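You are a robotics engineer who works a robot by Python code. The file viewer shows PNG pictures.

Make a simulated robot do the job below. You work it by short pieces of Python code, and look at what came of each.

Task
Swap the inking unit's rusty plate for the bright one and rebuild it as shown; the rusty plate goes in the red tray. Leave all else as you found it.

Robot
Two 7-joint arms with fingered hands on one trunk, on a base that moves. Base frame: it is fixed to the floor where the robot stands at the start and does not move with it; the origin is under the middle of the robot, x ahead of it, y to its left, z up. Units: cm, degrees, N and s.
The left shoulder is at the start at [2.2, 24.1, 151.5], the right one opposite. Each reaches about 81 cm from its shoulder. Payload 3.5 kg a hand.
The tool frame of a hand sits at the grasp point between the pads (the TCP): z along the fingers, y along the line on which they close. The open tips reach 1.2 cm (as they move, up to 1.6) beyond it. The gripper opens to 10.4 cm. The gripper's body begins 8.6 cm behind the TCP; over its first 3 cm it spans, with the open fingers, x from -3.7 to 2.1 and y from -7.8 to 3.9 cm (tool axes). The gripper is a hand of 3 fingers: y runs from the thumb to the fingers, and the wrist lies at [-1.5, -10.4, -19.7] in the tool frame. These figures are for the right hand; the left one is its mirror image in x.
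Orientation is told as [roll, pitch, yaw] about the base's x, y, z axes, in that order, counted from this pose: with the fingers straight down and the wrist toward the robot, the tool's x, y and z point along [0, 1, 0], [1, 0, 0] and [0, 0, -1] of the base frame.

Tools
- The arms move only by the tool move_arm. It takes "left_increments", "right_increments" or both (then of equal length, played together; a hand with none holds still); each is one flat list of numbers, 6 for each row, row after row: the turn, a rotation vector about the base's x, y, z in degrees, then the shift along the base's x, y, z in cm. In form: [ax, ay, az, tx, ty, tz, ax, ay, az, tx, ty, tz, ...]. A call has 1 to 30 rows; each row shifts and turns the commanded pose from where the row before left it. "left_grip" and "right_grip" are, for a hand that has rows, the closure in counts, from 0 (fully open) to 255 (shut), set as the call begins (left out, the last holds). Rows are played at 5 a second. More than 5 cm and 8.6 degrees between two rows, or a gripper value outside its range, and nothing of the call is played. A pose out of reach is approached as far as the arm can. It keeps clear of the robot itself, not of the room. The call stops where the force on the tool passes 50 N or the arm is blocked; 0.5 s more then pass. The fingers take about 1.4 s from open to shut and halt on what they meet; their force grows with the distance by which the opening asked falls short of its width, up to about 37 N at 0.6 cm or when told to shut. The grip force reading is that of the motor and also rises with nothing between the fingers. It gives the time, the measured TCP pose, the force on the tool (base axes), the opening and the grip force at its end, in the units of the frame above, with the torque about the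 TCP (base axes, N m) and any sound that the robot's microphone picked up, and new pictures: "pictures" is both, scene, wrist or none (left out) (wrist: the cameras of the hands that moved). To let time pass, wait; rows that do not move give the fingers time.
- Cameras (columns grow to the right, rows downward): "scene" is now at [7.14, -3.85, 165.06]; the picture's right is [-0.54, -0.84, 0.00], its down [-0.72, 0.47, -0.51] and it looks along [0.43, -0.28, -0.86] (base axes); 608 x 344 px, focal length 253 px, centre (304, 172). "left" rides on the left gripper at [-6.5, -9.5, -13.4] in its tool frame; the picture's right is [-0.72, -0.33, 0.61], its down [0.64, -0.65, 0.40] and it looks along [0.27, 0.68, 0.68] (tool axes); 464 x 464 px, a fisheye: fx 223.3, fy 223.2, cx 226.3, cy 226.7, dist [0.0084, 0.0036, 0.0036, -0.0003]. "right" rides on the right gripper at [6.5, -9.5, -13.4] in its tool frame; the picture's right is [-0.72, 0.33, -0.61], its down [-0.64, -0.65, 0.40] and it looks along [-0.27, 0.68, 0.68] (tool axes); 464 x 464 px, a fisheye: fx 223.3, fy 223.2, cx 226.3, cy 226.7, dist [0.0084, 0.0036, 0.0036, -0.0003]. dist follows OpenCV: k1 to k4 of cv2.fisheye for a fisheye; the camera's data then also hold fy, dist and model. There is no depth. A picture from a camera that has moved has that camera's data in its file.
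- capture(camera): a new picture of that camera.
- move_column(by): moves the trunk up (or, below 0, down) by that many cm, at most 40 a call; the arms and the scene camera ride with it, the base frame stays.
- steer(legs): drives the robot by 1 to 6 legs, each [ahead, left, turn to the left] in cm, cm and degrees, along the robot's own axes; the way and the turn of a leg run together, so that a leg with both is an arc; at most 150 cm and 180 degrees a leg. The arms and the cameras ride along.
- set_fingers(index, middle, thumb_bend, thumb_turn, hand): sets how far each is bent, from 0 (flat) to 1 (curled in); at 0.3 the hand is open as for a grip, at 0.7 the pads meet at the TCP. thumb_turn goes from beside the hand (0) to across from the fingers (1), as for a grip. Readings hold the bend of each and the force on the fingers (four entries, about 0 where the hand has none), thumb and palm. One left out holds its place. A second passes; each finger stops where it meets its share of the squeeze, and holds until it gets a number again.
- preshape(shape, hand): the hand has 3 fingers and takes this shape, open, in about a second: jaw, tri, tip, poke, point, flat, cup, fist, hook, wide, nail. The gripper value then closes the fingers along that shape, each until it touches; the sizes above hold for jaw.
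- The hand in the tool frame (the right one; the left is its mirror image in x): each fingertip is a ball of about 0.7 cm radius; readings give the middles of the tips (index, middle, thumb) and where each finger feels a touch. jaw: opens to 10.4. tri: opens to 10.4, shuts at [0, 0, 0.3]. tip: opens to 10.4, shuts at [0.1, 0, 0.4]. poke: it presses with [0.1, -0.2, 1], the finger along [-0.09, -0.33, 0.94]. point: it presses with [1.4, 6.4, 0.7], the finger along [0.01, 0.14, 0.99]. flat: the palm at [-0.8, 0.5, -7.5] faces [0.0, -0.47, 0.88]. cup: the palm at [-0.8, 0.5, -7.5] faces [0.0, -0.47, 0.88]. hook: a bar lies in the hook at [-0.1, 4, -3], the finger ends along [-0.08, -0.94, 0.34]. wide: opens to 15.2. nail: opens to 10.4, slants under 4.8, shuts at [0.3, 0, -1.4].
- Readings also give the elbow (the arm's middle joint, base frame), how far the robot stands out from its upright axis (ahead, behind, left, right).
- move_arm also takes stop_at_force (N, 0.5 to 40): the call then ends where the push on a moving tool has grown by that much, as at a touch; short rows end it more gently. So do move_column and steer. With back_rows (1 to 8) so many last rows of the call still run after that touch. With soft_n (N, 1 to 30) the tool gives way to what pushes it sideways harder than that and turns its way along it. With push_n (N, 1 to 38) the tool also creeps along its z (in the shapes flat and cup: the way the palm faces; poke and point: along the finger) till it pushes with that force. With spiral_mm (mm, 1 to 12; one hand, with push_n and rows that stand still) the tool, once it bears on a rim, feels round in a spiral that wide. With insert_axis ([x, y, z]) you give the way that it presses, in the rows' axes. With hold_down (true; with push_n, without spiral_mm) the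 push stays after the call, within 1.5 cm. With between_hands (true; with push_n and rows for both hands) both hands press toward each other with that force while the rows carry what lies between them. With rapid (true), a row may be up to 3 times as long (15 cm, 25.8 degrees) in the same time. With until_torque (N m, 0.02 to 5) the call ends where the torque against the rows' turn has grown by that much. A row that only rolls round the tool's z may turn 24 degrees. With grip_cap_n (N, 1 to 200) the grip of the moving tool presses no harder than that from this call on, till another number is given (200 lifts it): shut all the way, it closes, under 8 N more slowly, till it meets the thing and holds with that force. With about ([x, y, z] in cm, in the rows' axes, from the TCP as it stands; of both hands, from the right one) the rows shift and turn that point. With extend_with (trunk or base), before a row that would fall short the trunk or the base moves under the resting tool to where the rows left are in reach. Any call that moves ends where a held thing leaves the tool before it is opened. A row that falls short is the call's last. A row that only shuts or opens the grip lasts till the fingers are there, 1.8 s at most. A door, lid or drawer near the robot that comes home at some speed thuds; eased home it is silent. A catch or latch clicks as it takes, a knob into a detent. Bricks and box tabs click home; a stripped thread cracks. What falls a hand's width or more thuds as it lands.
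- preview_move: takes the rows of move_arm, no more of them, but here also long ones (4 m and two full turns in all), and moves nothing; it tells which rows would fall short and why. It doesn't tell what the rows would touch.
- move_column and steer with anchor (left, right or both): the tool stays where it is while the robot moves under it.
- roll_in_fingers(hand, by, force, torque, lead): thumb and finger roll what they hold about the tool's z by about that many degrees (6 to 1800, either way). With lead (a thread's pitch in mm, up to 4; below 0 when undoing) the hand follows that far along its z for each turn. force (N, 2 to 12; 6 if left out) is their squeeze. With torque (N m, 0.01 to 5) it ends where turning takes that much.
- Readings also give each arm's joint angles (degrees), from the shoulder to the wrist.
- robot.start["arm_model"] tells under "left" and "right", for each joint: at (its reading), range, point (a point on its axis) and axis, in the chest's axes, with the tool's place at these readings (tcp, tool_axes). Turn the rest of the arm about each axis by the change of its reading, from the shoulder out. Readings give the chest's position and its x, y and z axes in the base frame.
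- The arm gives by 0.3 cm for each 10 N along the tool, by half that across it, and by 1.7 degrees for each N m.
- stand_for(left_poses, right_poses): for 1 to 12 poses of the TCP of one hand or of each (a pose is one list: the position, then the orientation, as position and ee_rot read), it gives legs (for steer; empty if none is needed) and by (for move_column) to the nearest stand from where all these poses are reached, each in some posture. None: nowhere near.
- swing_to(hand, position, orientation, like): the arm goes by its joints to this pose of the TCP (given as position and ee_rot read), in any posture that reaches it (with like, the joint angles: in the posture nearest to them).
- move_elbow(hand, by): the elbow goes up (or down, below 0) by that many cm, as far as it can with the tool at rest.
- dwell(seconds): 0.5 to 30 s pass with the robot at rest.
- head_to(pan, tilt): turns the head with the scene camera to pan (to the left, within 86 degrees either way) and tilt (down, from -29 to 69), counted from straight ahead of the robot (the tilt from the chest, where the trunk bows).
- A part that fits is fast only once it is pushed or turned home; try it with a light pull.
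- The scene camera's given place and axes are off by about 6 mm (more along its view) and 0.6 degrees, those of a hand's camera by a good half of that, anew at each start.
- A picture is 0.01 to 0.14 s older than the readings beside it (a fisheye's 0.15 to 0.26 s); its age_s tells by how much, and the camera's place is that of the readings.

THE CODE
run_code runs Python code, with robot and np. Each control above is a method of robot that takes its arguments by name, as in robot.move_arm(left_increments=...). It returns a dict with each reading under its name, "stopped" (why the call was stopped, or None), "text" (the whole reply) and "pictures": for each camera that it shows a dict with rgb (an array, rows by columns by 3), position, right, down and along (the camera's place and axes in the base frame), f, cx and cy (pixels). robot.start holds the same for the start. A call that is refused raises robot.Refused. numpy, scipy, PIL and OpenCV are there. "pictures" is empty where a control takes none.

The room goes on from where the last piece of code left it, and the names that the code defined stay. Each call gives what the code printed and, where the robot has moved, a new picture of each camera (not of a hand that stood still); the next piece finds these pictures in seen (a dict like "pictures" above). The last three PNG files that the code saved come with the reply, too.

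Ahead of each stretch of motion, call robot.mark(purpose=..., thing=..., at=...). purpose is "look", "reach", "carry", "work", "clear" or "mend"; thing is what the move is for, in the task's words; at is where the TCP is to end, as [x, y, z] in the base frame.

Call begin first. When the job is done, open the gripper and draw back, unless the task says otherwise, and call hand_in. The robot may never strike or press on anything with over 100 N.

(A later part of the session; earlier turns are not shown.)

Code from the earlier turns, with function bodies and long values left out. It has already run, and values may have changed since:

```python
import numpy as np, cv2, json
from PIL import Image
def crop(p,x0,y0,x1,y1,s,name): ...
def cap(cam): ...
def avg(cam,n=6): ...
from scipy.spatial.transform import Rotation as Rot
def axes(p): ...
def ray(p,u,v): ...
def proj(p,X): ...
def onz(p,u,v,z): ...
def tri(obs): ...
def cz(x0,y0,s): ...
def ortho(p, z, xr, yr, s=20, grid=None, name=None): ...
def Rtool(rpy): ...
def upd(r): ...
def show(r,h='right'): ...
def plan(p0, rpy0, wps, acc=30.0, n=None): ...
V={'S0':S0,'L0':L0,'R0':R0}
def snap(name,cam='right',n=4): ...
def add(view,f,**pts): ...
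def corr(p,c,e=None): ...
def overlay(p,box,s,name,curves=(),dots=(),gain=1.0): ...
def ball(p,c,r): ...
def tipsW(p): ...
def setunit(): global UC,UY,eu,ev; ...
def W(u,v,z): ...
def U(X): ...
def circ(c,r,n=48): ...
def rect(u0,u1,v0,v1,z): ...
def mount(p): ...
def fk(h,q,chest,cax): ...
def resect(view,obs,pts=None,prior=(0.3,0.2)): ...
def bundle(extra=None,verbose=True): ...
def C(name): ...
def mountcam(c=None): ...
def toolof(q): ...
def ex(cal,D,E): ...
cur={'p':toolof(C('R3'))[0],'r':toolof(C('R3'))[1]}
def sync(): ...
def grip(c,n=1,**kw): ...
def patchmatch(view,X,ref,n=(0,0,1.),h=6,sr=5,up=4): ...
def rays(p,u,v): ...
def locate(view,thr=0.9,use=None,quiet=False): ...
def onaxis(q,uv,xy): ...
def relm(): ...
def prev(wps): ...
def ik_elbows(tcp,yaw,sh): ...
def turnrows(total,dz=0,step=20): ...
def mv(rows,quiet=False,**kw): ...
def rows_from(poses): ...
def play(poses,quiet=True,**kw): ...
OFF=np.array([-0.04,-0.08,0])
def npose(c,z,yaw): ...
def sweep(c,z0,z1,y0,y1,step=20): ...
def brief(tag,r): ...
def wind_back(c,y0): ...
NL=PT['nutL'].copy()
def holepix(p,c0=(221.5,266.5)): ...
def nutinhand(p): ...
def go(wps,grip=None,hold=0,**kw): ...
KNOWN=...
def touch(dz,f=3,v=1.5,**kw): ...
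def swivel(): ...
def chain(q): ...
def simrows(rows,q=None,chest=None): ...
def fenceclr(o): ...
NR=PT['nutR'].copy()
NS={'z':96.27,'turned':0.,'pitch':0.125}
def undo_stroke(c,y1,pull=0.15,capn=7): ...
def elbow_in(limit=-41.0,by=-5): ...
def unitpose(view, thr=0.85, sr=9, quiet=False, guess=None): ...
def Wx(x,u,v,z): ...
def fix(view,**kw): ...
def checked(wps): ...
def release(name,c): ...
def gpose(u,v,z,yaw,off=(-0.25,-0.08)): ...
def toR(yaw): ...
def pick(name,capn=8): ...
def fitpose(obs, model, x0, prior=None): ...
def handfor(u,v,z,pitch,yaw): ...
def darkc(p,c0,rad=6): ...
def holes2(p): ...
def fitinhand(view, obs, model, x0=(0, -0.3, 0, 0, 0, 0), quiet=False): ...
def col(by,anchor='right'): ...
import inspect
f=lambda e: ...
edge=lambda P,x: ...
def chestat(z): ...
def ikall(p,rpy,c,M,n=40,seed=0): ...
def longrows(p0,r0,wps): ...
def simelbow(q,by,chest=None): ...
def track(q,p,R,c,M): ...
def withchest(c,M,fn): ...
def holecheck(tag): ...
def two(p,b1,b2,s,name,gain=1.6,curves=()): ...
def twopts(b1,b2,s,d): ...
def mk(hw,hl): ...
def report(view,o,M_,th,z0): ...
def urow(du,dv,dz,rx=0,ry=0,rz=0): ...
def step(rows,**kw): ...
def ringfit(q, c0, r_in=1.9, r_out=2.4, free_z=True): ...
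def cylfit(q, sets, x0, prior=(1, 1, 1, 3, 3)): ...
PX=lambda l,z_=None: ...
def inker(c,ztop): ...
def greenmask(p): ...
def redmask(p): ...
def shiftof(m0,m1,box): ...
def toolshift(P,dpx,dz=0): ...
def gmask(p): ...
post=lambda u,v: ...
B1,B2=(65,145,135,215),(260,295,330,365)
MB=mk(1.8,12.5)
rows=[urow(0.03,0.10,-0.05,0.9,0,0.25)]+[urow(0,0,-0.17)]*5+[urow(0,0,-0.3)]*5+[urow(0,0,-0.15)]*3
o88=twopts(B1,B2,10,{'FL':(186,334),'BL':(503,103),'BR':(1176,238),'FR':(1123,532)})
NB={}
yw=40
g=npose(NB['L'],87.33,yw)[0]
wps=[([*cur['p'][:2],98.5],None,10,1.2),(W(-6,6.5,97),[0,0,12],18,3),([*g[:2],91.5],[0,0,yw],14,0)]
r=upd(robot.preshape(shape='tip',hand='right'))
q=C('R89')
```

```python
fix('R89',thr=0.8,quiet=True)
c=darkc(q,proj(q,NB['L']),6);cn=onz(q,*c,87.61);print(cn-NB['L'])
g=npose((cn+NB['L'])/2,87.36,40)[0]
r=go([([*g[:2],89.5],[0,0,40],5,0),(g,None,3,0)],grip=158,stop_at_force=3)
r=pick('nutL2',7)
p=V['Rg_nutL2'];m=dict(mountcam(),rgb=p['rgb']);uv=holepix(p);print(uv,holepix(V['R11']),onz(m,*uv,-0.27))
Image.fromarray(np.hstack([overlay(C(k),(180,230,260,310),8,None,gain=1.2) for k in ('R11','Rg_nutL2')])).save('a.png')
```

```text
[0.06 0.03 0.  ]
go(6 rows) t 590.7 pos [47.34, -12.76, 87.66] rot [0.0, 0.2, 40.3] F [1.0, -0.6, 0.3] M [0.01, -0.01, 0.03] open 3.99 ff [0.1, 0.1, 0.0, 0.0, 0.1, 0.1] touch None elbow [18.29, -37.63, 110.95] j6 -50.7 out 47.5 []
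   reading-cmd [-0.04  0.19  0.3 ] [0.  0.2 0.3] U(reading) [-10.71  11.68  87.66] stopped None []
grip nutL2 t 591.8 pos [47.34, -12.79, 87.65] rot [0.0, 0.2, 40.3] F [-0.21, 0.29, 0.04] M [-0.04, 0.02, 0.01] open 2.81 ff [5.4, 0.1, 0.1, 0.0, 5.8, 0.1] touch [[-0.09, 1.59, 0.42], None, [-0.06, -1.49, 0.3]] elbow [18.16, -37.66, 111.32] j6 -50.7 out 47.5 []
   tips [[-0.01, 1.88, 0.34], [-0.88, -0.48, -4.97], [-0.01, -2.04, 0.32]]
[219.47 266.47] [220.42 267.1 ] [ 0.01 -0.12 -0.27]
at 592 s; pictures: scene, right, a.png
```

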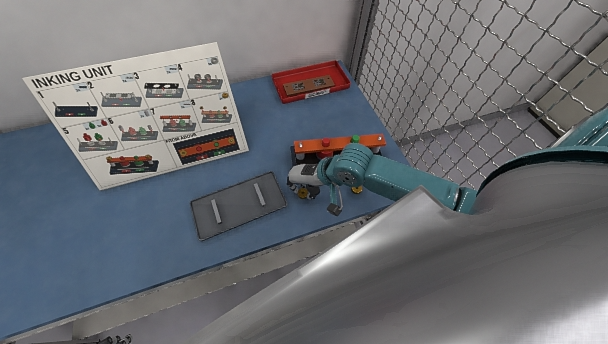

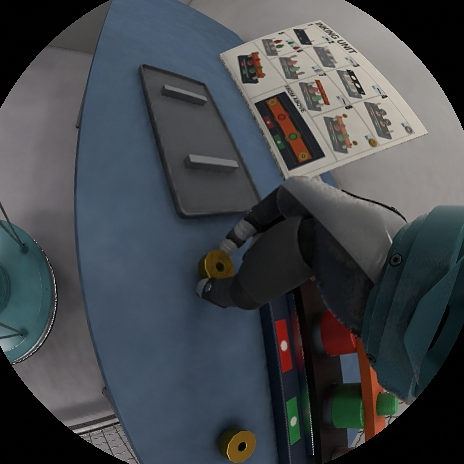

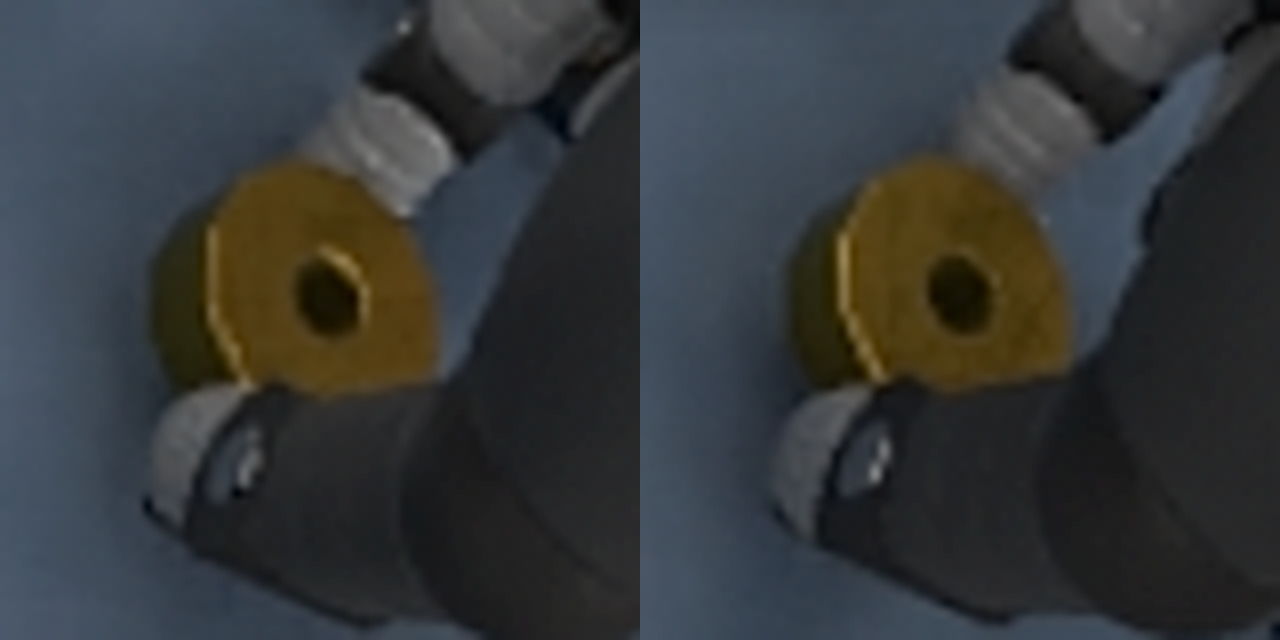

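```python
t,rp=fix('Rg_nutL2',thr=0.8)
cn2=onz(C('Rg_nutL2'),*uv,87.61);inh=Rtool(rp).T@(cn2-t);print('in hand',inh)
PL=W(-0.02,10.95,0);OFF=np.array([inh[0],inh[1],0])
hov=npose(PL,97.9,138)[0]
robot.mark(purpose='carry',thing='left nut',at=[float(hov[0]),float(hov[1]),96.8])
n=19;s_=np.linspace(0,1,n+1)[1:];ss=lambda x:(lambda y:y*y*(3-2*y))(np.clip(x,0,1))
yp=np.cumsum(np.r_[0.3,0.7,np.ones(n-5),0.7,0.35,0.1]);yp/=yp[-1]
p0_=cur['p'].copy();ps=[]
for k,s in enumerate(s_):
    xy=p0_[:2]+(hov[:2]-p0_[:2])*ss((s-0.3)/0.6);z=p0_[2]+(98.7-p0_[2])*ss(s/0.6)-0.8*ss((s-0.8)/0.2)
    ps.append((np.r_[xy,z],[0,0,cur['r'][2]+(138-cur['r'][2])*yp[k]]))
rows=rows_from(ps+[ps[-1]]*2);o=simrows(rows);print(fenceclr(o),np.abs(rows[:,2]).max());print(np.array([np.r_[U(a[0]),a[1][2]] for a in ps])[::2]);print(o[-1].round(0))
tx=robot.preview_move(right_increments=rows.ravel().tolist())['text'];print(tx)
assert fenceclr(o)>2.5 and tx.startswith('every')
r=play(ps+[ps[-1]]*2);brief('over post',r)
p=snap('R90');locate('R90',thr=0.8);q=C('R90')
uv2=holepix(p);print(uv2)
Image.fromarray(np.hstack([overlay(C('R10'),(180,230,260,310),8,None,gain=1.2),overlay(q,(180,230,260,310),8,None,[circ(np.r_[PL[:2],z_],0.36) for z_ in (94.87,96.15)],gain=1.2)])).save('a.png')
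```

```text
Rg_nutL2 n 19 (labels 9) rms 1.37 U [-10.63  11.52  87.54] rpy [ 0.03  0.17 40.24] | minus reading [ 0.03 -0.14 -0.11] [ 0.03 -0.03 -0.06] | minus cmd [-0.01  0.02  0.18]
in hand [-0.08  0.02 -0.07]
4.331586317440767 6.053143428712146
[[-10.63  11.52  87.78  42.06]
 [-10.63  11.52  89.45  52.35]
 [-10.63  11.52  92.1   64.45]
 [-10.25  11.5   94.99  76.56]
 [ -8.48  11.39  97.42  88.67]
 [ -5.89  11.23  98.66 100.77]
 [ -3.16  11.06  98.7  112.88]
 [ -0.98  10.93  98.7  124.99]
 [ -0.04  10.87  98.33 135.28]
 [ -0.04  10.87  97.9  138.  ]]
[  40.  -33.  120.   66.  -22.  118.   49.   34.  -46.   64.   87. -101. -108.]
every row is in reach
right fingertips at the last pose, as now bent (base frame): [[55.9, -15.1, 97.5], [58.3, -16.0, 102.8], [58.9, -17.8, 97.6]]
over post t 596.2 pos [57.16, -16.34, 97.88] rot [0.0, -0.2, 137.9] F [-0.04, -0.2, -0.82] M [0.0, 0.01, 0.01] open 2.29 ff [3.2, 0.0, 0.1, 0.0, 3.4, 0.0] touch [[-0.2, 1.52, 0.39], None, [-0.09, -1.52, 0.27]] elbow [40.57, -32.93, 120.45] j6 -100.7 out 46.5 []
R90 n 8 (labels 0) rms 0.15 U [-0.13 10.89 97.76] rpy [  0.05  -0.25 137.83] | minus reading [ 0.11 -0.16 -0.12] [ 0.05 -0.05 -0.07] | minus cmd [-0.08  0.05 -0.14]
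[220.24 266.82]
at 596 s; pictures: scene, right, a.png
```

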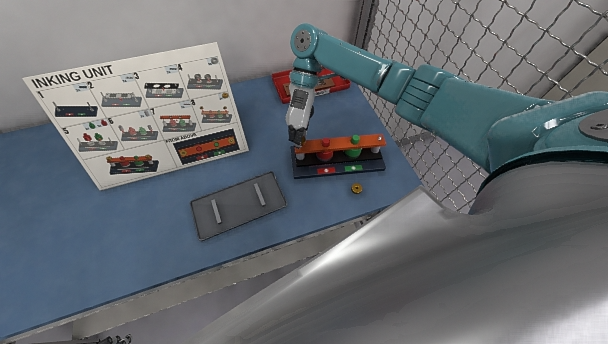

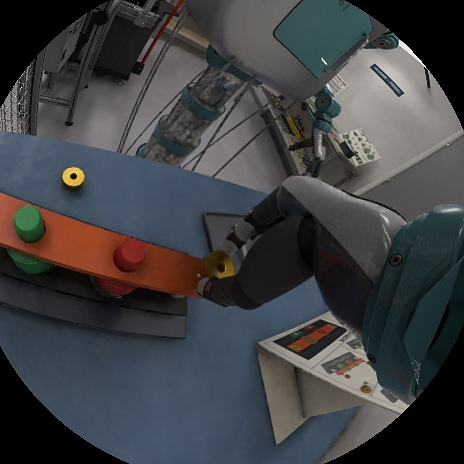

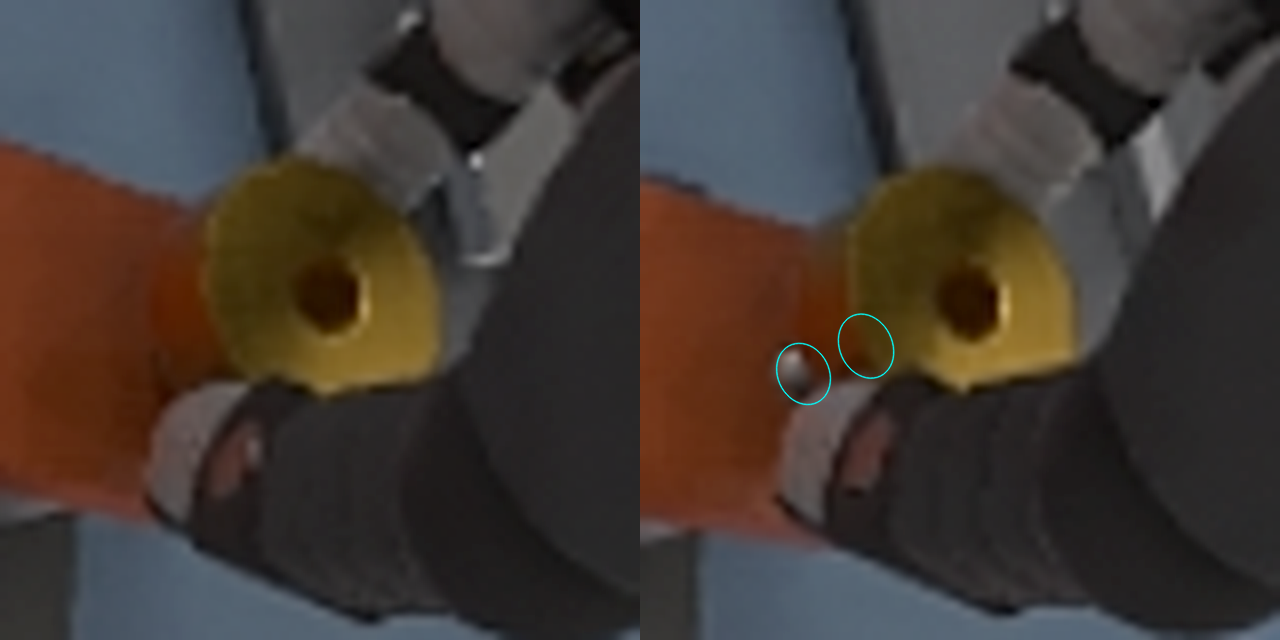

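```python
cvs=[rect(-5.3,5.3,-13.4,13.4,87.83),rect(-3,3,-12.55,12.45,89.76),rect(-1.81,1.79,-12.55,12.45,94.87),circ(NB['R'],0.42),circ(NB['R'],1.5),circ(W(0,3.93,96.4),1.0),circ(W(-0.03,-4.17,96.4),1.0)]
overlay(q,(0,160,220,350),6,'a.png',cvs,gain=1.4)
crop(p,190,240,245,290,18,'b.png')
```

```text
at 596 s; pictures: a.png, b.png
```

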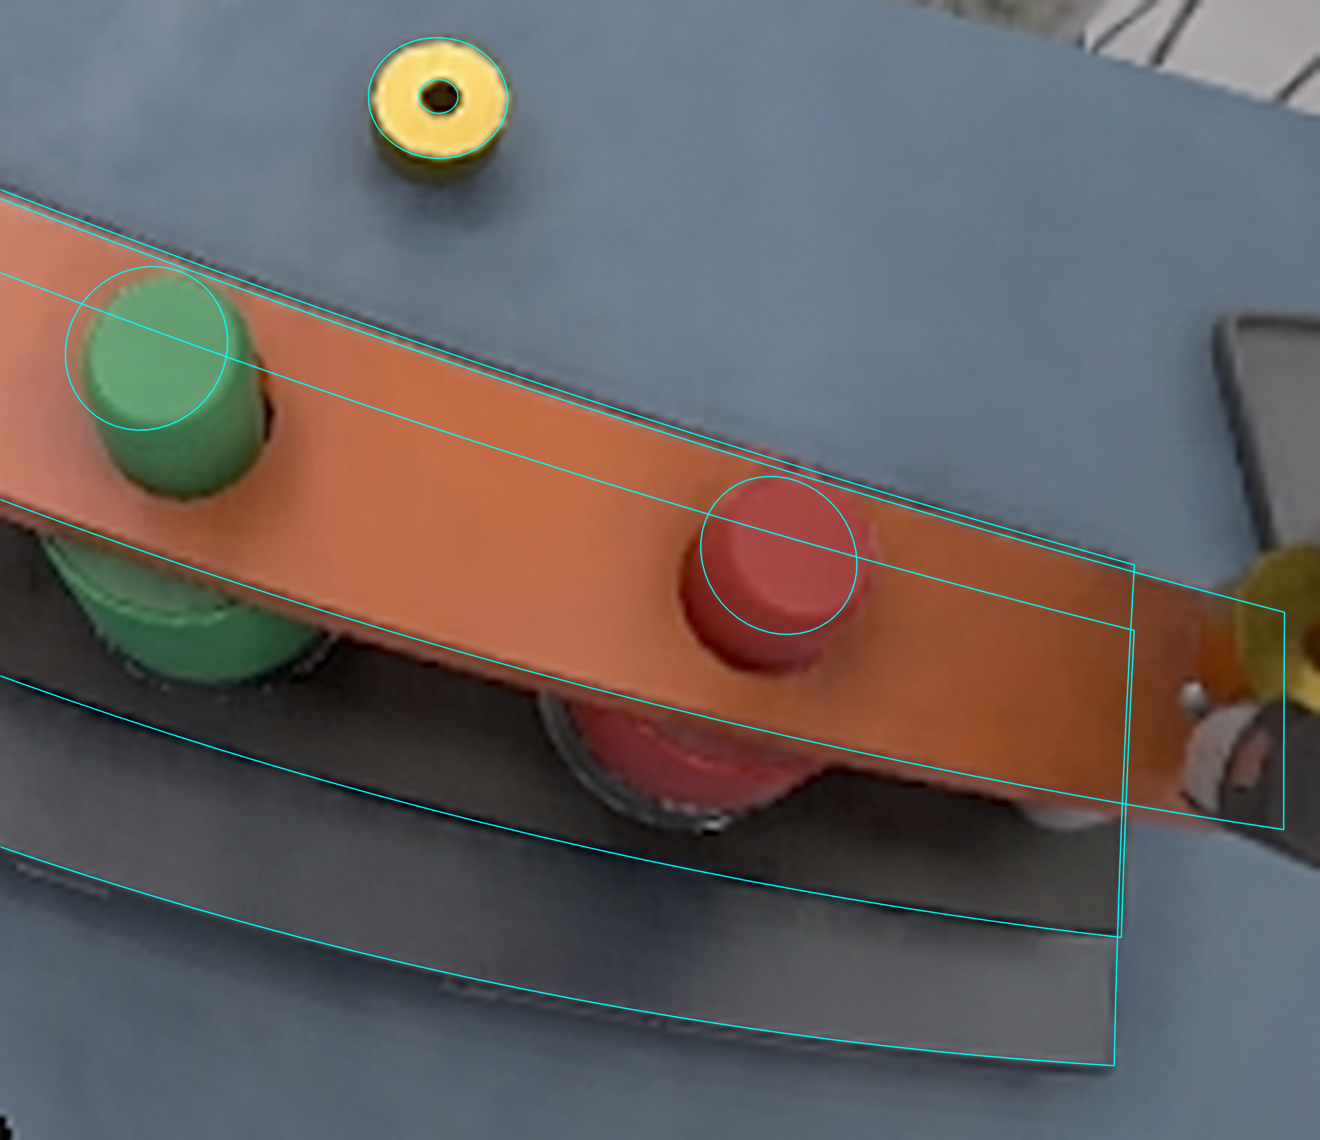

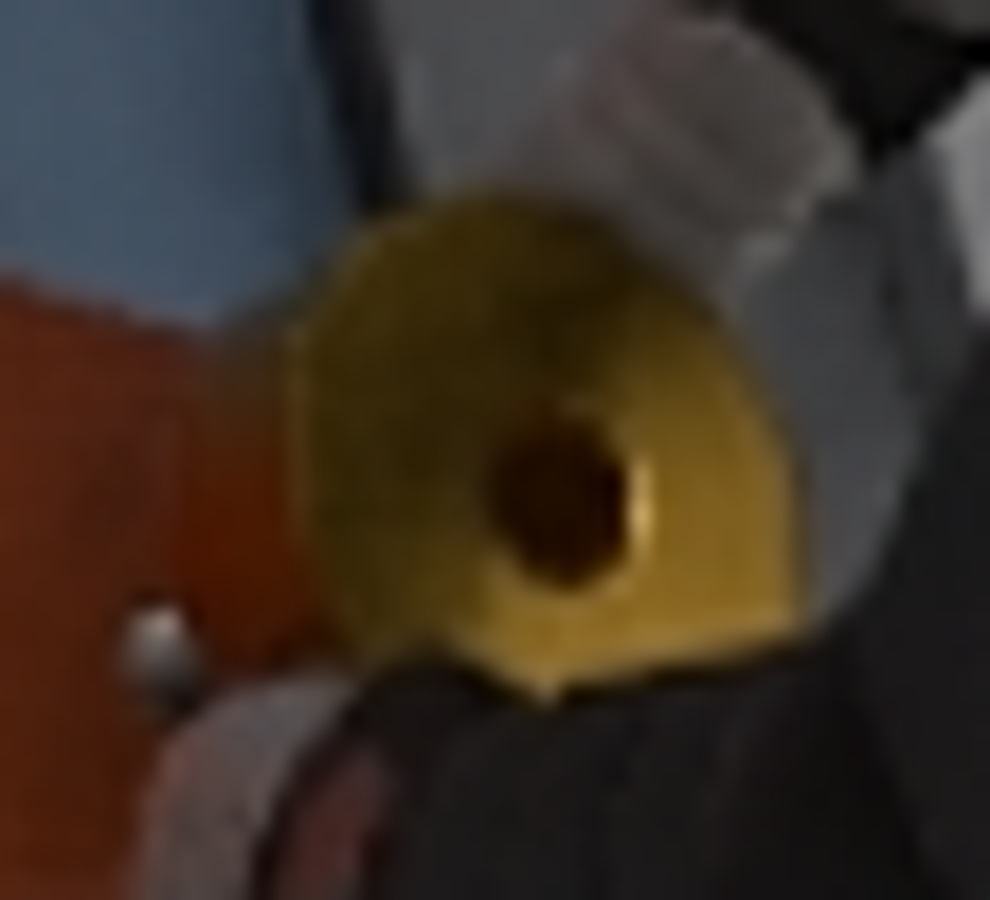

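```python
z18=cz(190,240,18)
to=PX([(500,190),(370,230),(290,340),(300,520),(345,650),(640,245),(735,340),(797,470),(800,590)],z18);bo=PX([(200,360),(175,450),(185,570),(245,290)],z18)
fix('R90',thr=0.8,quiet=True);q=C('R90')
x,n=cylfit(q,[(to,1.5,0),(bo,1.5,1.5)],np.r_[PL[:2],cur['p'][2]+0.05,0,0],prior=(1,1,0.05,8,8));print(U(x[:3]-n*1.5),Rtool(cur['r']).T@(x[:3]-cur['p']))
print(U(onz(q,*uv2,cur['p'][2]+0.05)))
```

```text
top U [-0.23 11.35 97.55] tilt [ 2.7  -0.97] rms px 1.23 sd [0.02 0.04 0.04 0.65 0.95]
[-0.23 11.42 96.05] [-0.37  0.29  0.21]
[-0.11 11.06 97.81]
at 596 s; pictures: none, as the robot has not moved
```

```python
ho=PX([(487,490),(515,428),(570,412),(628,470),(622,555),(565,592),(510,560)],z18)
for rr,hh in ((1.5,1.5),(1.45,1.5),(1.42,1.4),(1.42,1.3)):
    x,n=cylfit(q,[(to,rr,0),(bo,rr,hh),(ho,0.42,0)],np.r_[PL[:2],cur['p'][2]+0.05,0,0],prior=(1,1,0.03,8,8));print('  ',rr,hh,'bottom',U(x[:3]-n*hh),Rtool(cur['r']).T@(x[:3]-cur['p']))
Rr=Rot.from_euler('xy',x[3:5],degrees=True)
a=overlay(q,(190,240,245,290),13,None,[x[:3]+Rr.apply(circ([0,0,0],rr)),x[:3]+Rr.apply(circ([0,0,-hh],rr)),x[:3]+Rr.apply(circ([0,0,0],0.42))],gain=1.5)
b=overlay(C('Rg_nutL2'),(190,240,245,290),13,None,[circ(cn2,rr),circ(cn2-[0,0,hh],rr),circ(cn2,0.42)],gain=1.5)
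Image.fromarray(np.hstack([a,b])).save('a.png')
```

```text
top U [-0.13 11.23 97.7 ] tilt [ 2.43 -0.8 ] rms px 1.09 sd [0.01 0.02 0.03 0.61 0.78]
   1.5 1.5 bottom [-0.13 11.3  96.2 ] [-0.31  0.15  0.06]
top U [-0.14 11.19 97.72] tilt [4.78 1.05] rms px 0.95 sd [0.01 0.02 0.03 0.66 0.84]
   1.45 1.5 bottom [-0.2  11.31 96.23] [-0.27  0.14  0.04]
top U [-0.13 11.15 97.76] tilt [5.04 2.31] rms px 0.77 sd [0.01 0.02 0.03 0.69 0.93]
   1.42 1.4 bottom [-0.22 11.25 96.36] [-0.23  0.11  0.  ]
top U [-0.12 11.13 97.77] tilt [4.02 2.36] rms px 0.65 sd [0.01 0.02 0.03 0.7  0.99]
   1.42 1.3 bottom [-0.2  11.2  96.48] [-0.22  0.1  -0.02]
at 596 s; pictures: a.png
```

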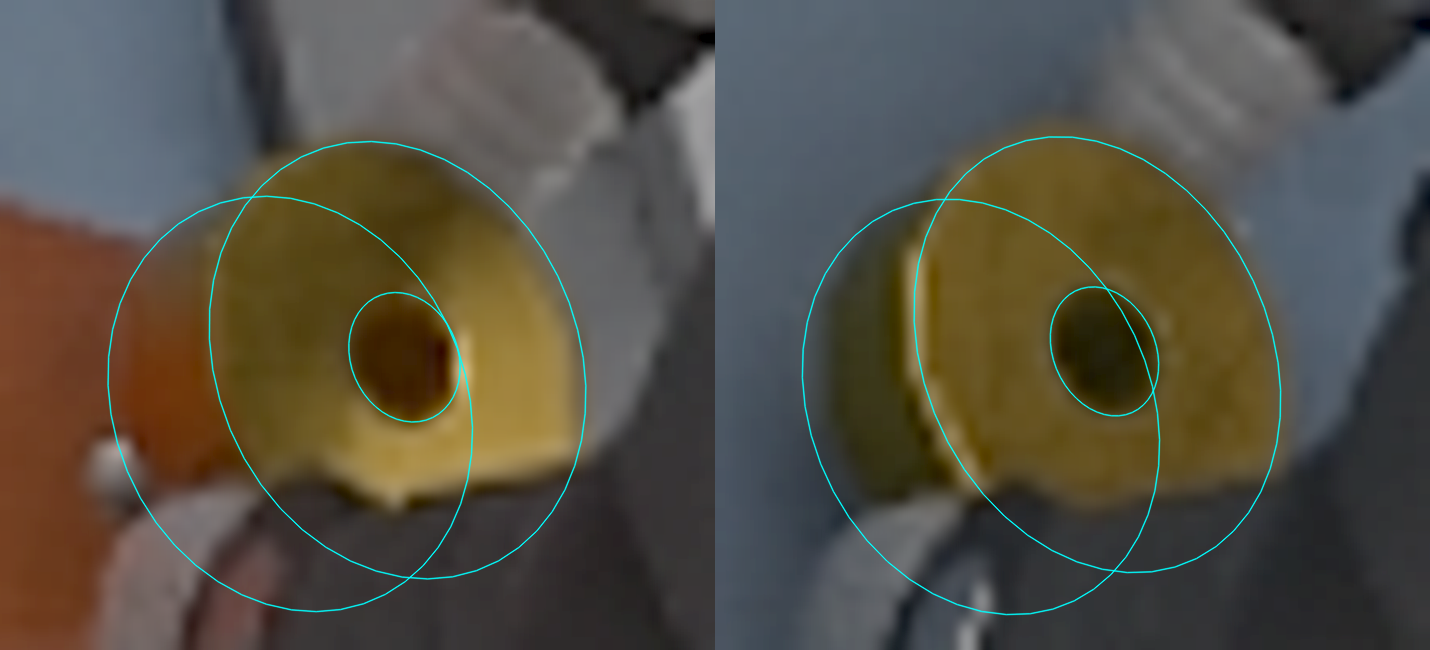

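```python
OFF=np.array([-0.17,0.04,0])
c=cur['p']+Rtool(cur['r'])@OFF;d=(U(PL)-U(c))[:2];print(d)
rows=[urow(d[0],d[1],-0.03)]+[urow(0,0,-0.14)]*9
r=step(rows,stop_at_force=2)
p=snap('R91');locate('R91',thr=0.8);q=C('R91');print(holepix(p))
Image.fromarray(np.hstack([overlay(C(k),(180,230,260,310),6,None,gain=1.3) for k in ('R9','R90','R91')])).save('a.png')
```

```text
[ 0.07 -0.11]
step t 598.4 pos [57.37, -16.56, 96.82] rot [0.0, -0.2, 137.8] F [-0.9, -0.6, -0.2] M [0.02, 0.02, 0.0] open 2.34 ff [3.2, 0.1, 0.0, 0.0, 2.9, 0.0] touch [[-0.32, 1.44, 0.43], None, [-0.12, -1.44, 0.3]] elbow [40.27, -32.58, 120.26] j6 -100.0 out 46.2 []
   stopped stopped in row 8 (right hand): the force on the tool changed by as much as was asked; the commanded pose now lies on the row's line, as far along as the tool got [('stopped in row 8 (right hand)', "the force on the tool changed by as much as was asked; the commanded pose now lies on the row's line, as far along as the tool got")]
R91 n 7 (labels 0) rms 0.18 U [ 0.01 10.64 96.92] rpy [  0.1   -0.22 137.8 ] | minus reading [-0.04 -0.21  0.1 ] [ 0.1  -0.02 -0.  ] | minus cmd [-0.04 -0.21  0.1 ]
[220.68 266.79]
at 598 s; pictures: scene, right, a.png
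```

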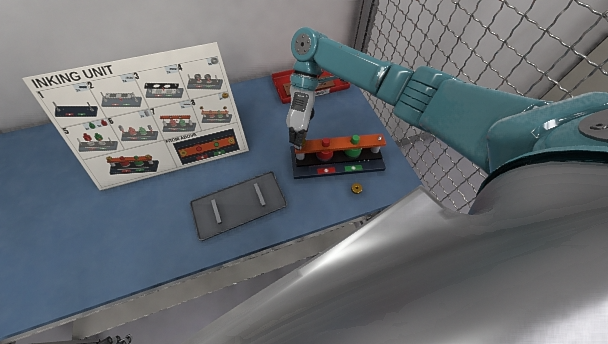

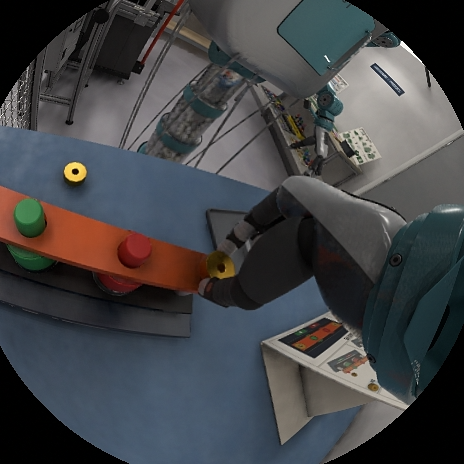

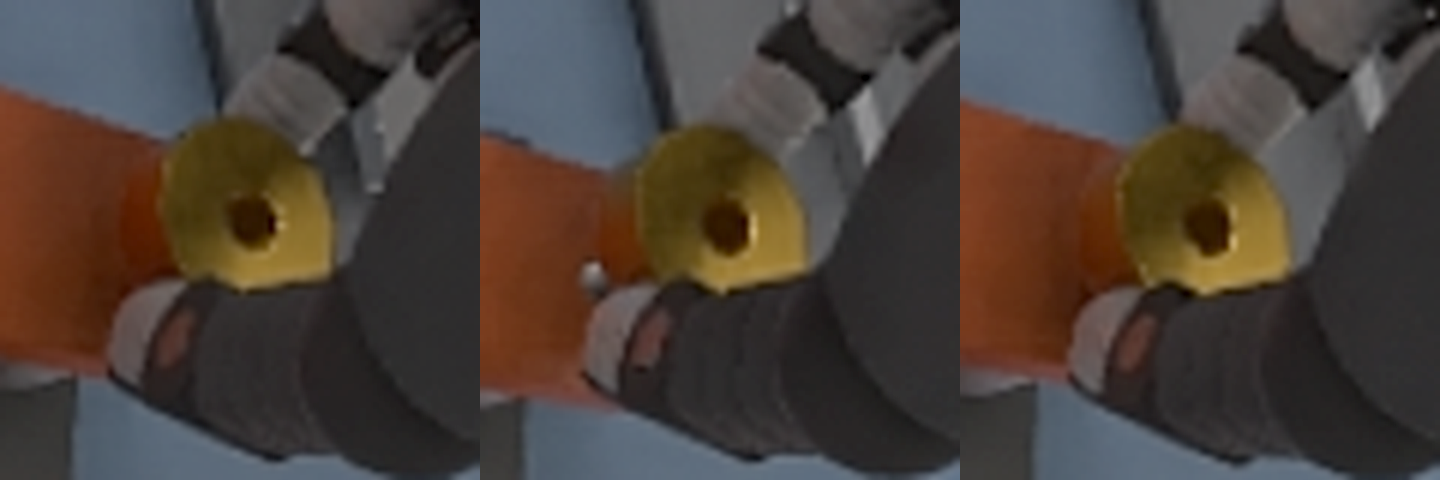

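```python
OFF=np.array([-0.19,0.03,0]);cur['r']=np.array([0,-0.2,137.9]);cur['p']=npose(PL,96.87,137.9)[0]
robot.mark(purpose='work',thing='left nut',at=[float(PL[0]),float(PL[1]),96.3])
ps=sweep(PL,96.87,96.87,137.9,-38,step=14)
rows=rows_from(ps);o=simrows(rows);print(fenceclr(o),o[-1].round(0));assert fenceclr(o)>2.5
r=play(ps+[ps[-1]],push_n=2,until_torque=0.15);brief('stroke 1',r);print([(k,r[k]) for k in r if k not in KNOWN])
p=snap('R92');locate('R92',thr=0.8);q=C('R92');uv=holepix(p);print(uv,onaxis(q,*uv,PL) if False else '')
Image.fromarray(np.hstack([overlay(C(k),(170,225,260,315),7,None,gain=1.3) for k in ('R5','R92')])).save('a.png')
```

```text
5.519705554716708 [  27.  -27.  109.   48.  -11.  117.   14.   16.  -23.  109.  -16. -100.   66.]
stroke 1 t 601.9 pos [57.6, -16.26, 96.81] rot [-0.1, -0.3, -38.0] F [1.5, 0.2, 1.7] M [0.0, -0.01, 0.02] open 2.28 ff [5.5, 0.0, 0.1, 0.0, 4.3, 0.0] touch [[-0.15, 1.51, 0.45], None, [-0.18, -1.5, 0.33]] elbow [26.82, -26.65, 108.55] j6 -99.9 out 37.0 []
[]
R92 n 14 (labels 8) rms 1.0 U [ 0.08 11.34 96.8 ] rpy [  0.06   0.03 -37.93] | minus reading [ 0.    0.14 -0.01] [0.16 0.33 0.07] | minus cmd [ 0.12  0.18 -0.07]
[221.6  267.97] 
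at 602 s; pictures: scene, right, a.png
```

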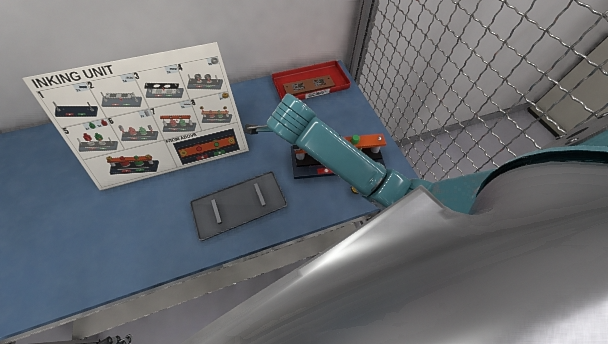

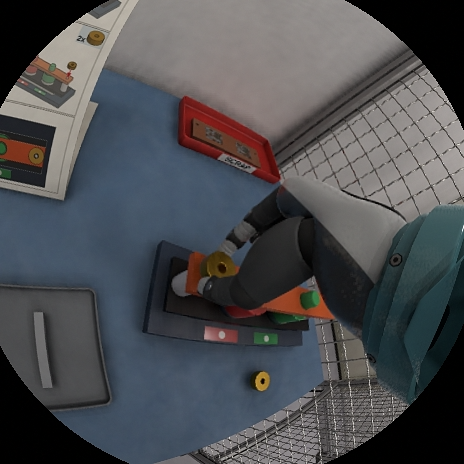

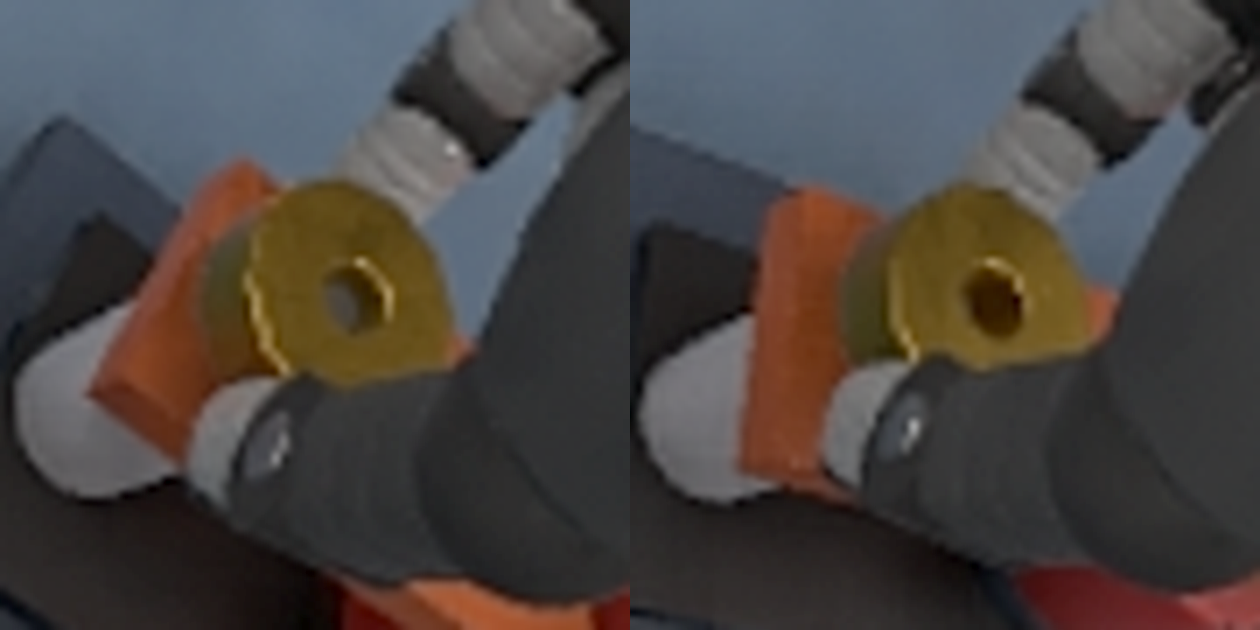

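```python
print('nut top',onaxis(q,uv,PL[:2]),'seated ref',onaxis(C('R5'),holepix(V['R5']),PL[:2]),onaxis(C('R4'),holepix(V['R4']),PL[:2]))
fix('R92',thr=0.8,quiet=True)
OFF0=np.array([-0.04,-0.08,0])
def back(c,z,y0,cnt=163):
    global OFF
    y1=cur['r'][2];hold=(cur['p'].copy(),cur['r'].copy());OFF=OFF0.copy()
    ps=[hold,hold,npose(c,z,y1)]+sweep(c,z,z,y1,y0,step=23)
    assert fenceclr(simrows(rows_from(ps)))>2.5
    return play(ps,right_grip=cnt)
def tighten(c,z,y1,capn=7,pull=0,step=19,tq=0.12,**kw):
    y0=cur['r'][2]
    r=play([npose(c,z,y0)],right_grip=255,grip_cap_n=capn)
    if r['right_opening']<1.9: brief('lost',r);return r
    dz=0.1*(y1-y0)/360
    ps=sweep(c,z,z+dz,y0,y1,step=step)+([npose(c,z+dz+pull,y1)]*4 if pull else [])
    assert fenceclr(simrows(rows_from(ps)))>2.5
    r=play(ps,until_torque=tq,**kw);NS['turned']+=y0-cur['r'][2];NS['z']=z+dz;brief('turned %d'%NS['turned'],r);print('   ',r['stopped'],[(k,r[k]) for k in r if k not in KNOWN])
    return r
NS['turned']=176
r=back(PL,96.62,138);brief('back',r)
r=play([npose(PL,96.62,138)],right_grip=255,grip_cap_n=7);brief('grip',r)
ps=sweep(PL,96.62,96.62,138,-38,step=16)
r=play(ps,push_n=2,until_torque=0.15);brief('stroke 2',r);NS['turned']+=176;print(r['stopped'],[(k,r[k]) for k in r if k not in KNOWN])
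p=snap('R93');fix('R93',thr=0.8);q=C('R93');uv=holepix(p);print('nut top',onaxis(q,uv,PL[:2]))
r=step([urow(0,0,0.12),urow(0,0,0.1),urow(0,0,0),urow(0,0,0),urow(0,0,0)]);print(r.get('right_mean force'))
p=snap('R94');locate('R94',thr=0.8);q=C('R94');uv=holepix(p);print('nut top',onaxis(q,uv,PL[:2]))
Image.fromarray(np.hstack([overlay(C(k),(170,225,260,315),7,None,gain=1.3) for k in ('R93','R94')])).save('a.png')
```

```text
nut top (np.float64(96.80197663467068), array([0.33, 0.76])) seated ref (np.float64(96.54240163521247), array([0.16, 0.34])) (np.float64(96.51902626413933), array([-0.01, -0.03]))
back t 605.7 pos [57.24, -16.46, 96.51] rot [-0.2, -0.4, 138.2] F [-0.3, -0.9, 0.0] M [0.01, 0.02, -0.02] open 3.6 ff [0.0, 0.1, 0.1, 0.0, 0.1, 0.0] touch None elbow [40.31, -32.52, 120.41] j6 -98.9 out 46.4 []
grip t 607.0 pos [57.22, -16.43, 96.49] rot [-0.2, -0.2, 138.0] F [-0.74, 0.47, 0.08] M [-0.02, 0.01, 0.01] open 2.21 ff [7.2, 0.1, 0.0, 0.0, 5.7, 0.0] touch [[-0.17, 1.44, 0.41], None, [-0.1, -1.51, 0.3]] elbow [40.39, -32.64, 120.12] j6 -98.8 out 46.3 []
stroke 2 t 610.0 pos [57.52, -16.41, 96.46] rot [0.0, -0.5, -38.3] F [1.2, 4.1, 2.4] M [0.05, 0.02, 0.01] open 2.46 ff [5.7, 0.1, 0.1, 0.0, 7.1, 0.0] touch [[0.07, 1.18, 0.41], None, [0.06, -1.48, 0.32]] elbow [26.53, -27.39, 108.61] j6 -99.3 out 37.9 []
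None []
R93 n 14 (labels 9) rms 1.02 U [ 0.01 10.97 96.34] rpy [ -0.01  -0.49 -37.78] | minus reading [-0.1  -0.05 -0.12] [-0.01  0.01  0.52] | minus cmd [-0.06  0.03 -0.28]
nut top (np.float64(96.72409786417073), array([0.22, 0.48]))
step t 611.1 pos [57.45, -16.48, 96.45] rot [0.0, 0.0, -38.4] F [1.85, 3.57, 0.05] M [0.02, 0.01, -0.02] open 2.54 ff [5.6, 0.1, 0.1, 0.0, 6.7, 0.1] touch [[0.09, 1.29, 0.39], None, [0.11, -1.46, 0.19]] elbow [26.94, -27.46, 108.78] j6 -99.7 out 37.9 []
   stopped None []
[1.85, 3.57, 0.05]
R94 n 13 (labels 8) rms 0.85 U [ 0.02 10.89 96.42] rpy [ -0.11  -0.   -38.35] | minus reading [-0.03 -0.06 -0.03] [-0.11 -0.    0.05] | minus cmd [-0.01 -0.08 -0.14]
nut top (np.float64(96.79094206908044), array([0.01, 0.02]))
at 611 s; pictures: scene, right, a.png
```

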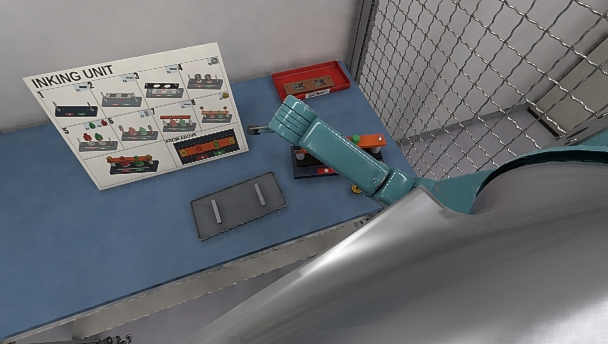

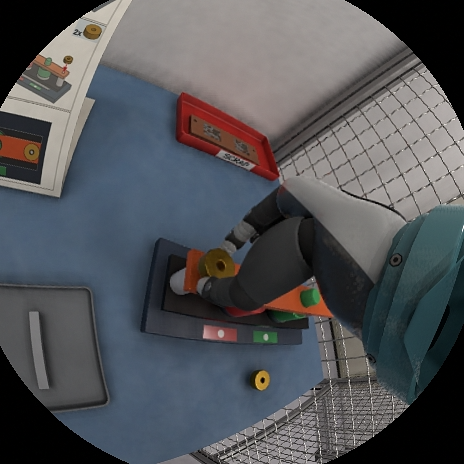

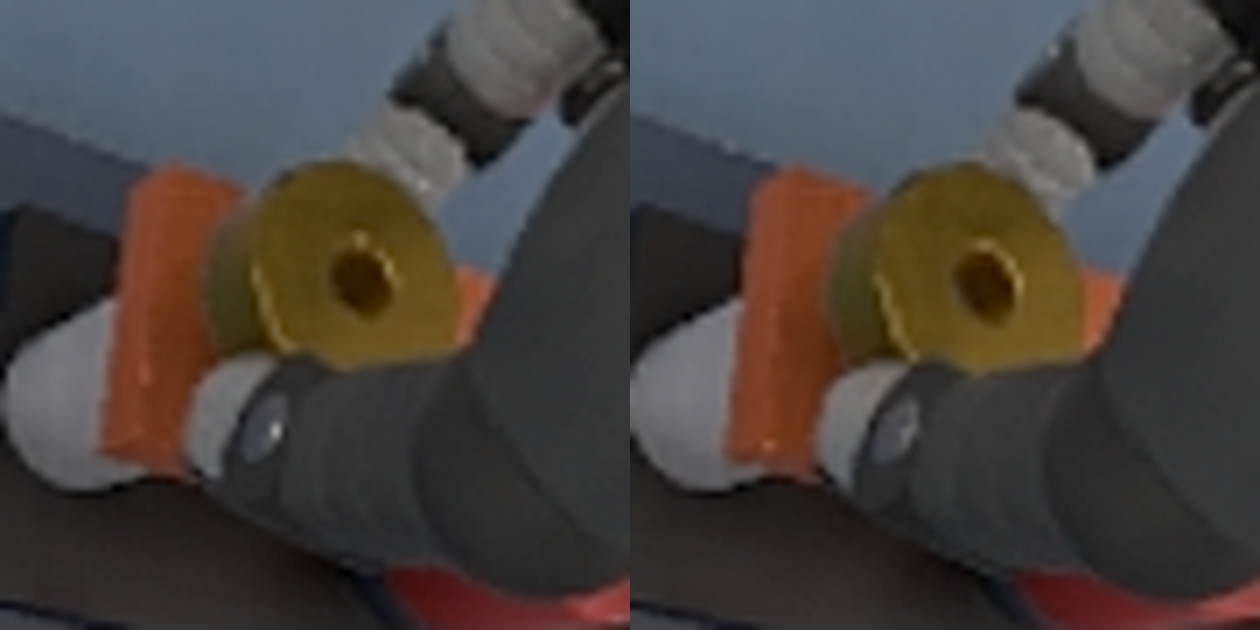

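```python
fix('R94',thr=0.8,quiet=True)
r=step([np.r_[0,0,0,0.07,0.11,0.1],urow(0,0,0.1),urow(0,0,0),urow(0,0,0),urow(0,0,0)]);print(r.get('right_mean force'))
p=snap('R95');fix('R95',thr=0.8);q=C('R95');uv=holepix(p);print('nut top',onaxis(q,uv,PL[:2]),uv)
```

```text
step t 612.2 pos [57.46, -16.46, 96.49] rot [-0.1, 0.0, -38.4] F [1.81, 2.59, -2.1] M [0.02, -0.01, -0.02] open 2.53 ff [5.5, 0.0, 0.1, 0.0, 6.3, 0.0] touch [[0.16, 1.34, 0.43], None, [0.08, -1.5, 0.29]] elbow [27.1, -27.31, 108.62] j6 -100.0 out 37.8 []
   stopped None []
[1.81, 2.59, -2.1]
R95 n 13 (labels 8) rms 0.87 U [ 0.03 10.91 96.46] rpy [ -0.22   0.03 -38.39] | minus reading [-0.03 -0.06 -0.03] [-0.12  0.03  0.01] | minus cmd [-0.06 -0.09 -0.16]
nut top (np.float64(96.78365679005707), array([0.05, 0.12])) [220.07 265.54]
at 612 s; pictures: scene
```

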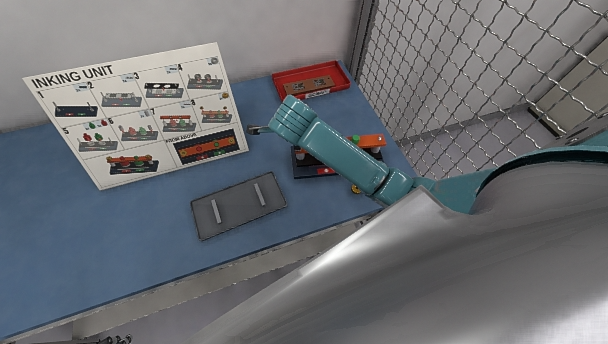

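```python
cur['p']=npose(PL,96.56,-38.2)[0];cur['r']=np.array([0,0,-38.2]);NS['z']=96.55
def look(name,c):
    p=snap(name,n=3);t,rp=locate(name,thr=0.8,quiet=True);q=C(name);uv=holepix(p);z,res=onaxis(q,uv,c[:2]);print('   ',name,'nut top %.2f'%z,res,'TCP z %.2f'%t[2],'minus cmd',t-cur['p']);return z
for i in range(3):
    r=back(PL,NS['z'],138)
    r=tighten(PL,NS['z'],-38)
    look('R96_%d'%i,PL)
    if r['stopped']: break
Image.fromarray(np.hstack([overlay(C('R96_%d'%k),(180,235,250,305),7,None,gain=1.3) for k in range(i+1)])).save('a.png')
```

```text
turned 528 t 620.4 pos [57.52, -16.38, 96.59] rot [-0.1, 0.0, -38.0] F [0.7, 3.8, 0.5] M [0.0, 0.01, 0.0] open 2.36 ff [5.5, 0.1, 0.0, 0.1, 7.1, 0.0] touch [[-0.03, 1.32, 0.41], None, [0.02, -1.46, 0.28]] elbow [27.3, -28.22, 108.86] j6 -100.4 out 38.8 []
    None []
    R96_0 nut top 96.81 [0.87 2.03] TCP z 96.25 minus cmd [ 0.29 -0.19 -0.25]
turned 704 t 628.2 pos [57.48, -16.5, 96.6] rot [0.0, 0.0, -37.9] F [0.4, 2.5, 0.4] M [0.04, 0.01, 0.06] open 2.25 ff [6.0, 0.1, 0.0, 0.0, 7.4, 0.0] touch [[-0.02, 1.31, 0.33], None, [0.17, -1.44, 0.33]] elbow [27.66, -28.76, 109.33] j6 -100.9 out 39.8 []
    None []
    R96_1 nut top 96.64 [0.25 0.56] TCP z 96.63 minus cmd [-0.03  0.09  0.18]
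turned 880 t 636.2 pos [57.34, -16.35, 96.55] rot [0.2, 0.1, -38.1] F [2.0, 5.4, 0.7] M [0.05, 0.01, 0.0] open 2.26 ff [6.5, 0.0, 0.0, 0.1, 7.8, 0.1] touch [[-0.02, 1.38, 0.4], None, [0.19, -1.36, 0.33]] elbow [29.83, -31.76, 111.02] j6 -102.1 out 43.4 []
    None []
    R96_2 nut top 97.42 [1.36 3.09] TCP z 96.86 minus cmd [ 0.29 -0.2   0.46]
at 636 s; pictures: scene, a.png
```

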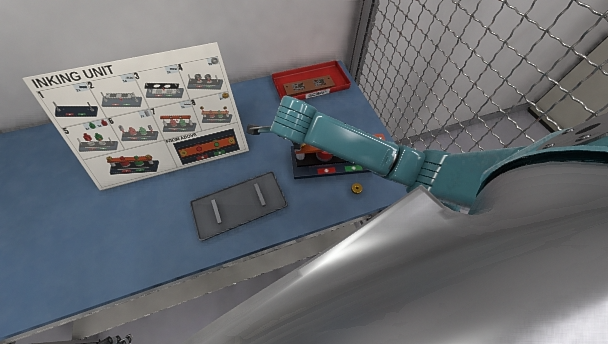

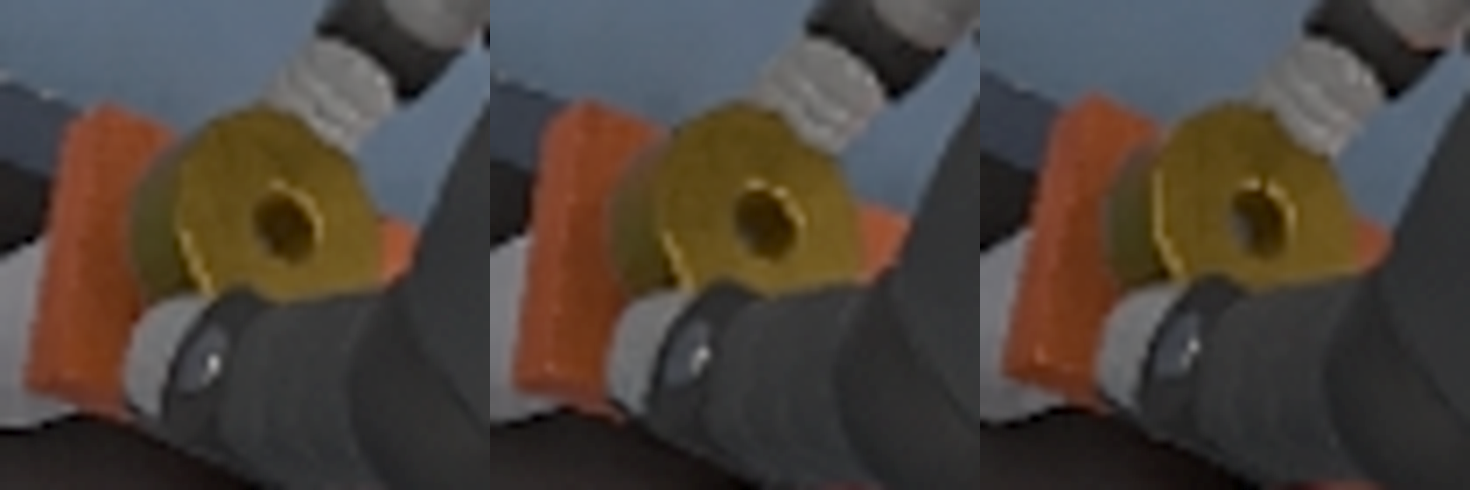

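```python
look('R97',PL);t,rp=locate('R97',thr=0.8);print(Rtool(rp).T@(np.r_[PL[:2],t[2]]-t),cur, swivel())
Image.fromarray(np.hstack([overlay(C(k),(205,250,240,285),14,None,gain=1.5) for k in ('R95','R97','R5')])).save('a.png')
ps=sweep(PL,96.4,96.4,-38,138,step=23);o=simrows(rows_from(ps));print(fenceclr(o));print(o.round(0))
```

```text
R97 nut top 97.42 [1.35 3.07] TCP z 96.86 minus cmd [ 0.29 -0.2   0.46]
R97 n 3 (labels 3) rms 2.89 U [ 0.4  10.85 96.86] rpy [  0.18   0.07 -38.  ] | minus reading [ 0.43 -0.33  0.31] [-0.02 -0.03  0.1 ] | minus cmd [ 0.29 -0.2   0.46]
[-0.06 -0.43  0.  ] {'p': array([ 57.48, -16.48,  96.4 ]), 'r': array([  0.,   0., -38.])} (array([ 17.47, -21.52, 136.83]), np.float64(38.305722954957695), np.float64(-2.2599875660173883))
3.9717265890137483
[[  29.  -34.  112.   47.  -13.  116.   18.   31.  -36.  112.   -0.  -95.   74.]
 [  29.  -38.  114.   47.  -17.  116.   17.   41.  -37.  115.   11.  -79.   60.]
 [  29.  -42.  117.   48.  -21.  116.   18.   50.  -39.  113.   25.  -62.   41.]
 [  31.  -43.  120.   50.  -24.  116.   25.   56.  -44.  108.   47.  -49.   14.]
 [  32.  -43.  122.   54.  -26.  116.   33.   57.  -51.  100.   74.  -46.  -23.]
 [  35.  -42.  122.   58.  -27.  116.   38.   53.  -52.   89.   91.  -58.  -56.]
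 [  37.  -39.  122.   62.  -26.  116.   45.   47.  -54.   78.   97.  -73.  -80.]
 [  40.  -35.  122.   65.  -24.  116.   51.   40.  -58.   67.   98.  -87. -100.]
 [  41.  -33.  122.   66.  -22.  116.   54.   36.  -60.   62.   96.  -93. -110.]]
at 636 s; pictures: a.png
```

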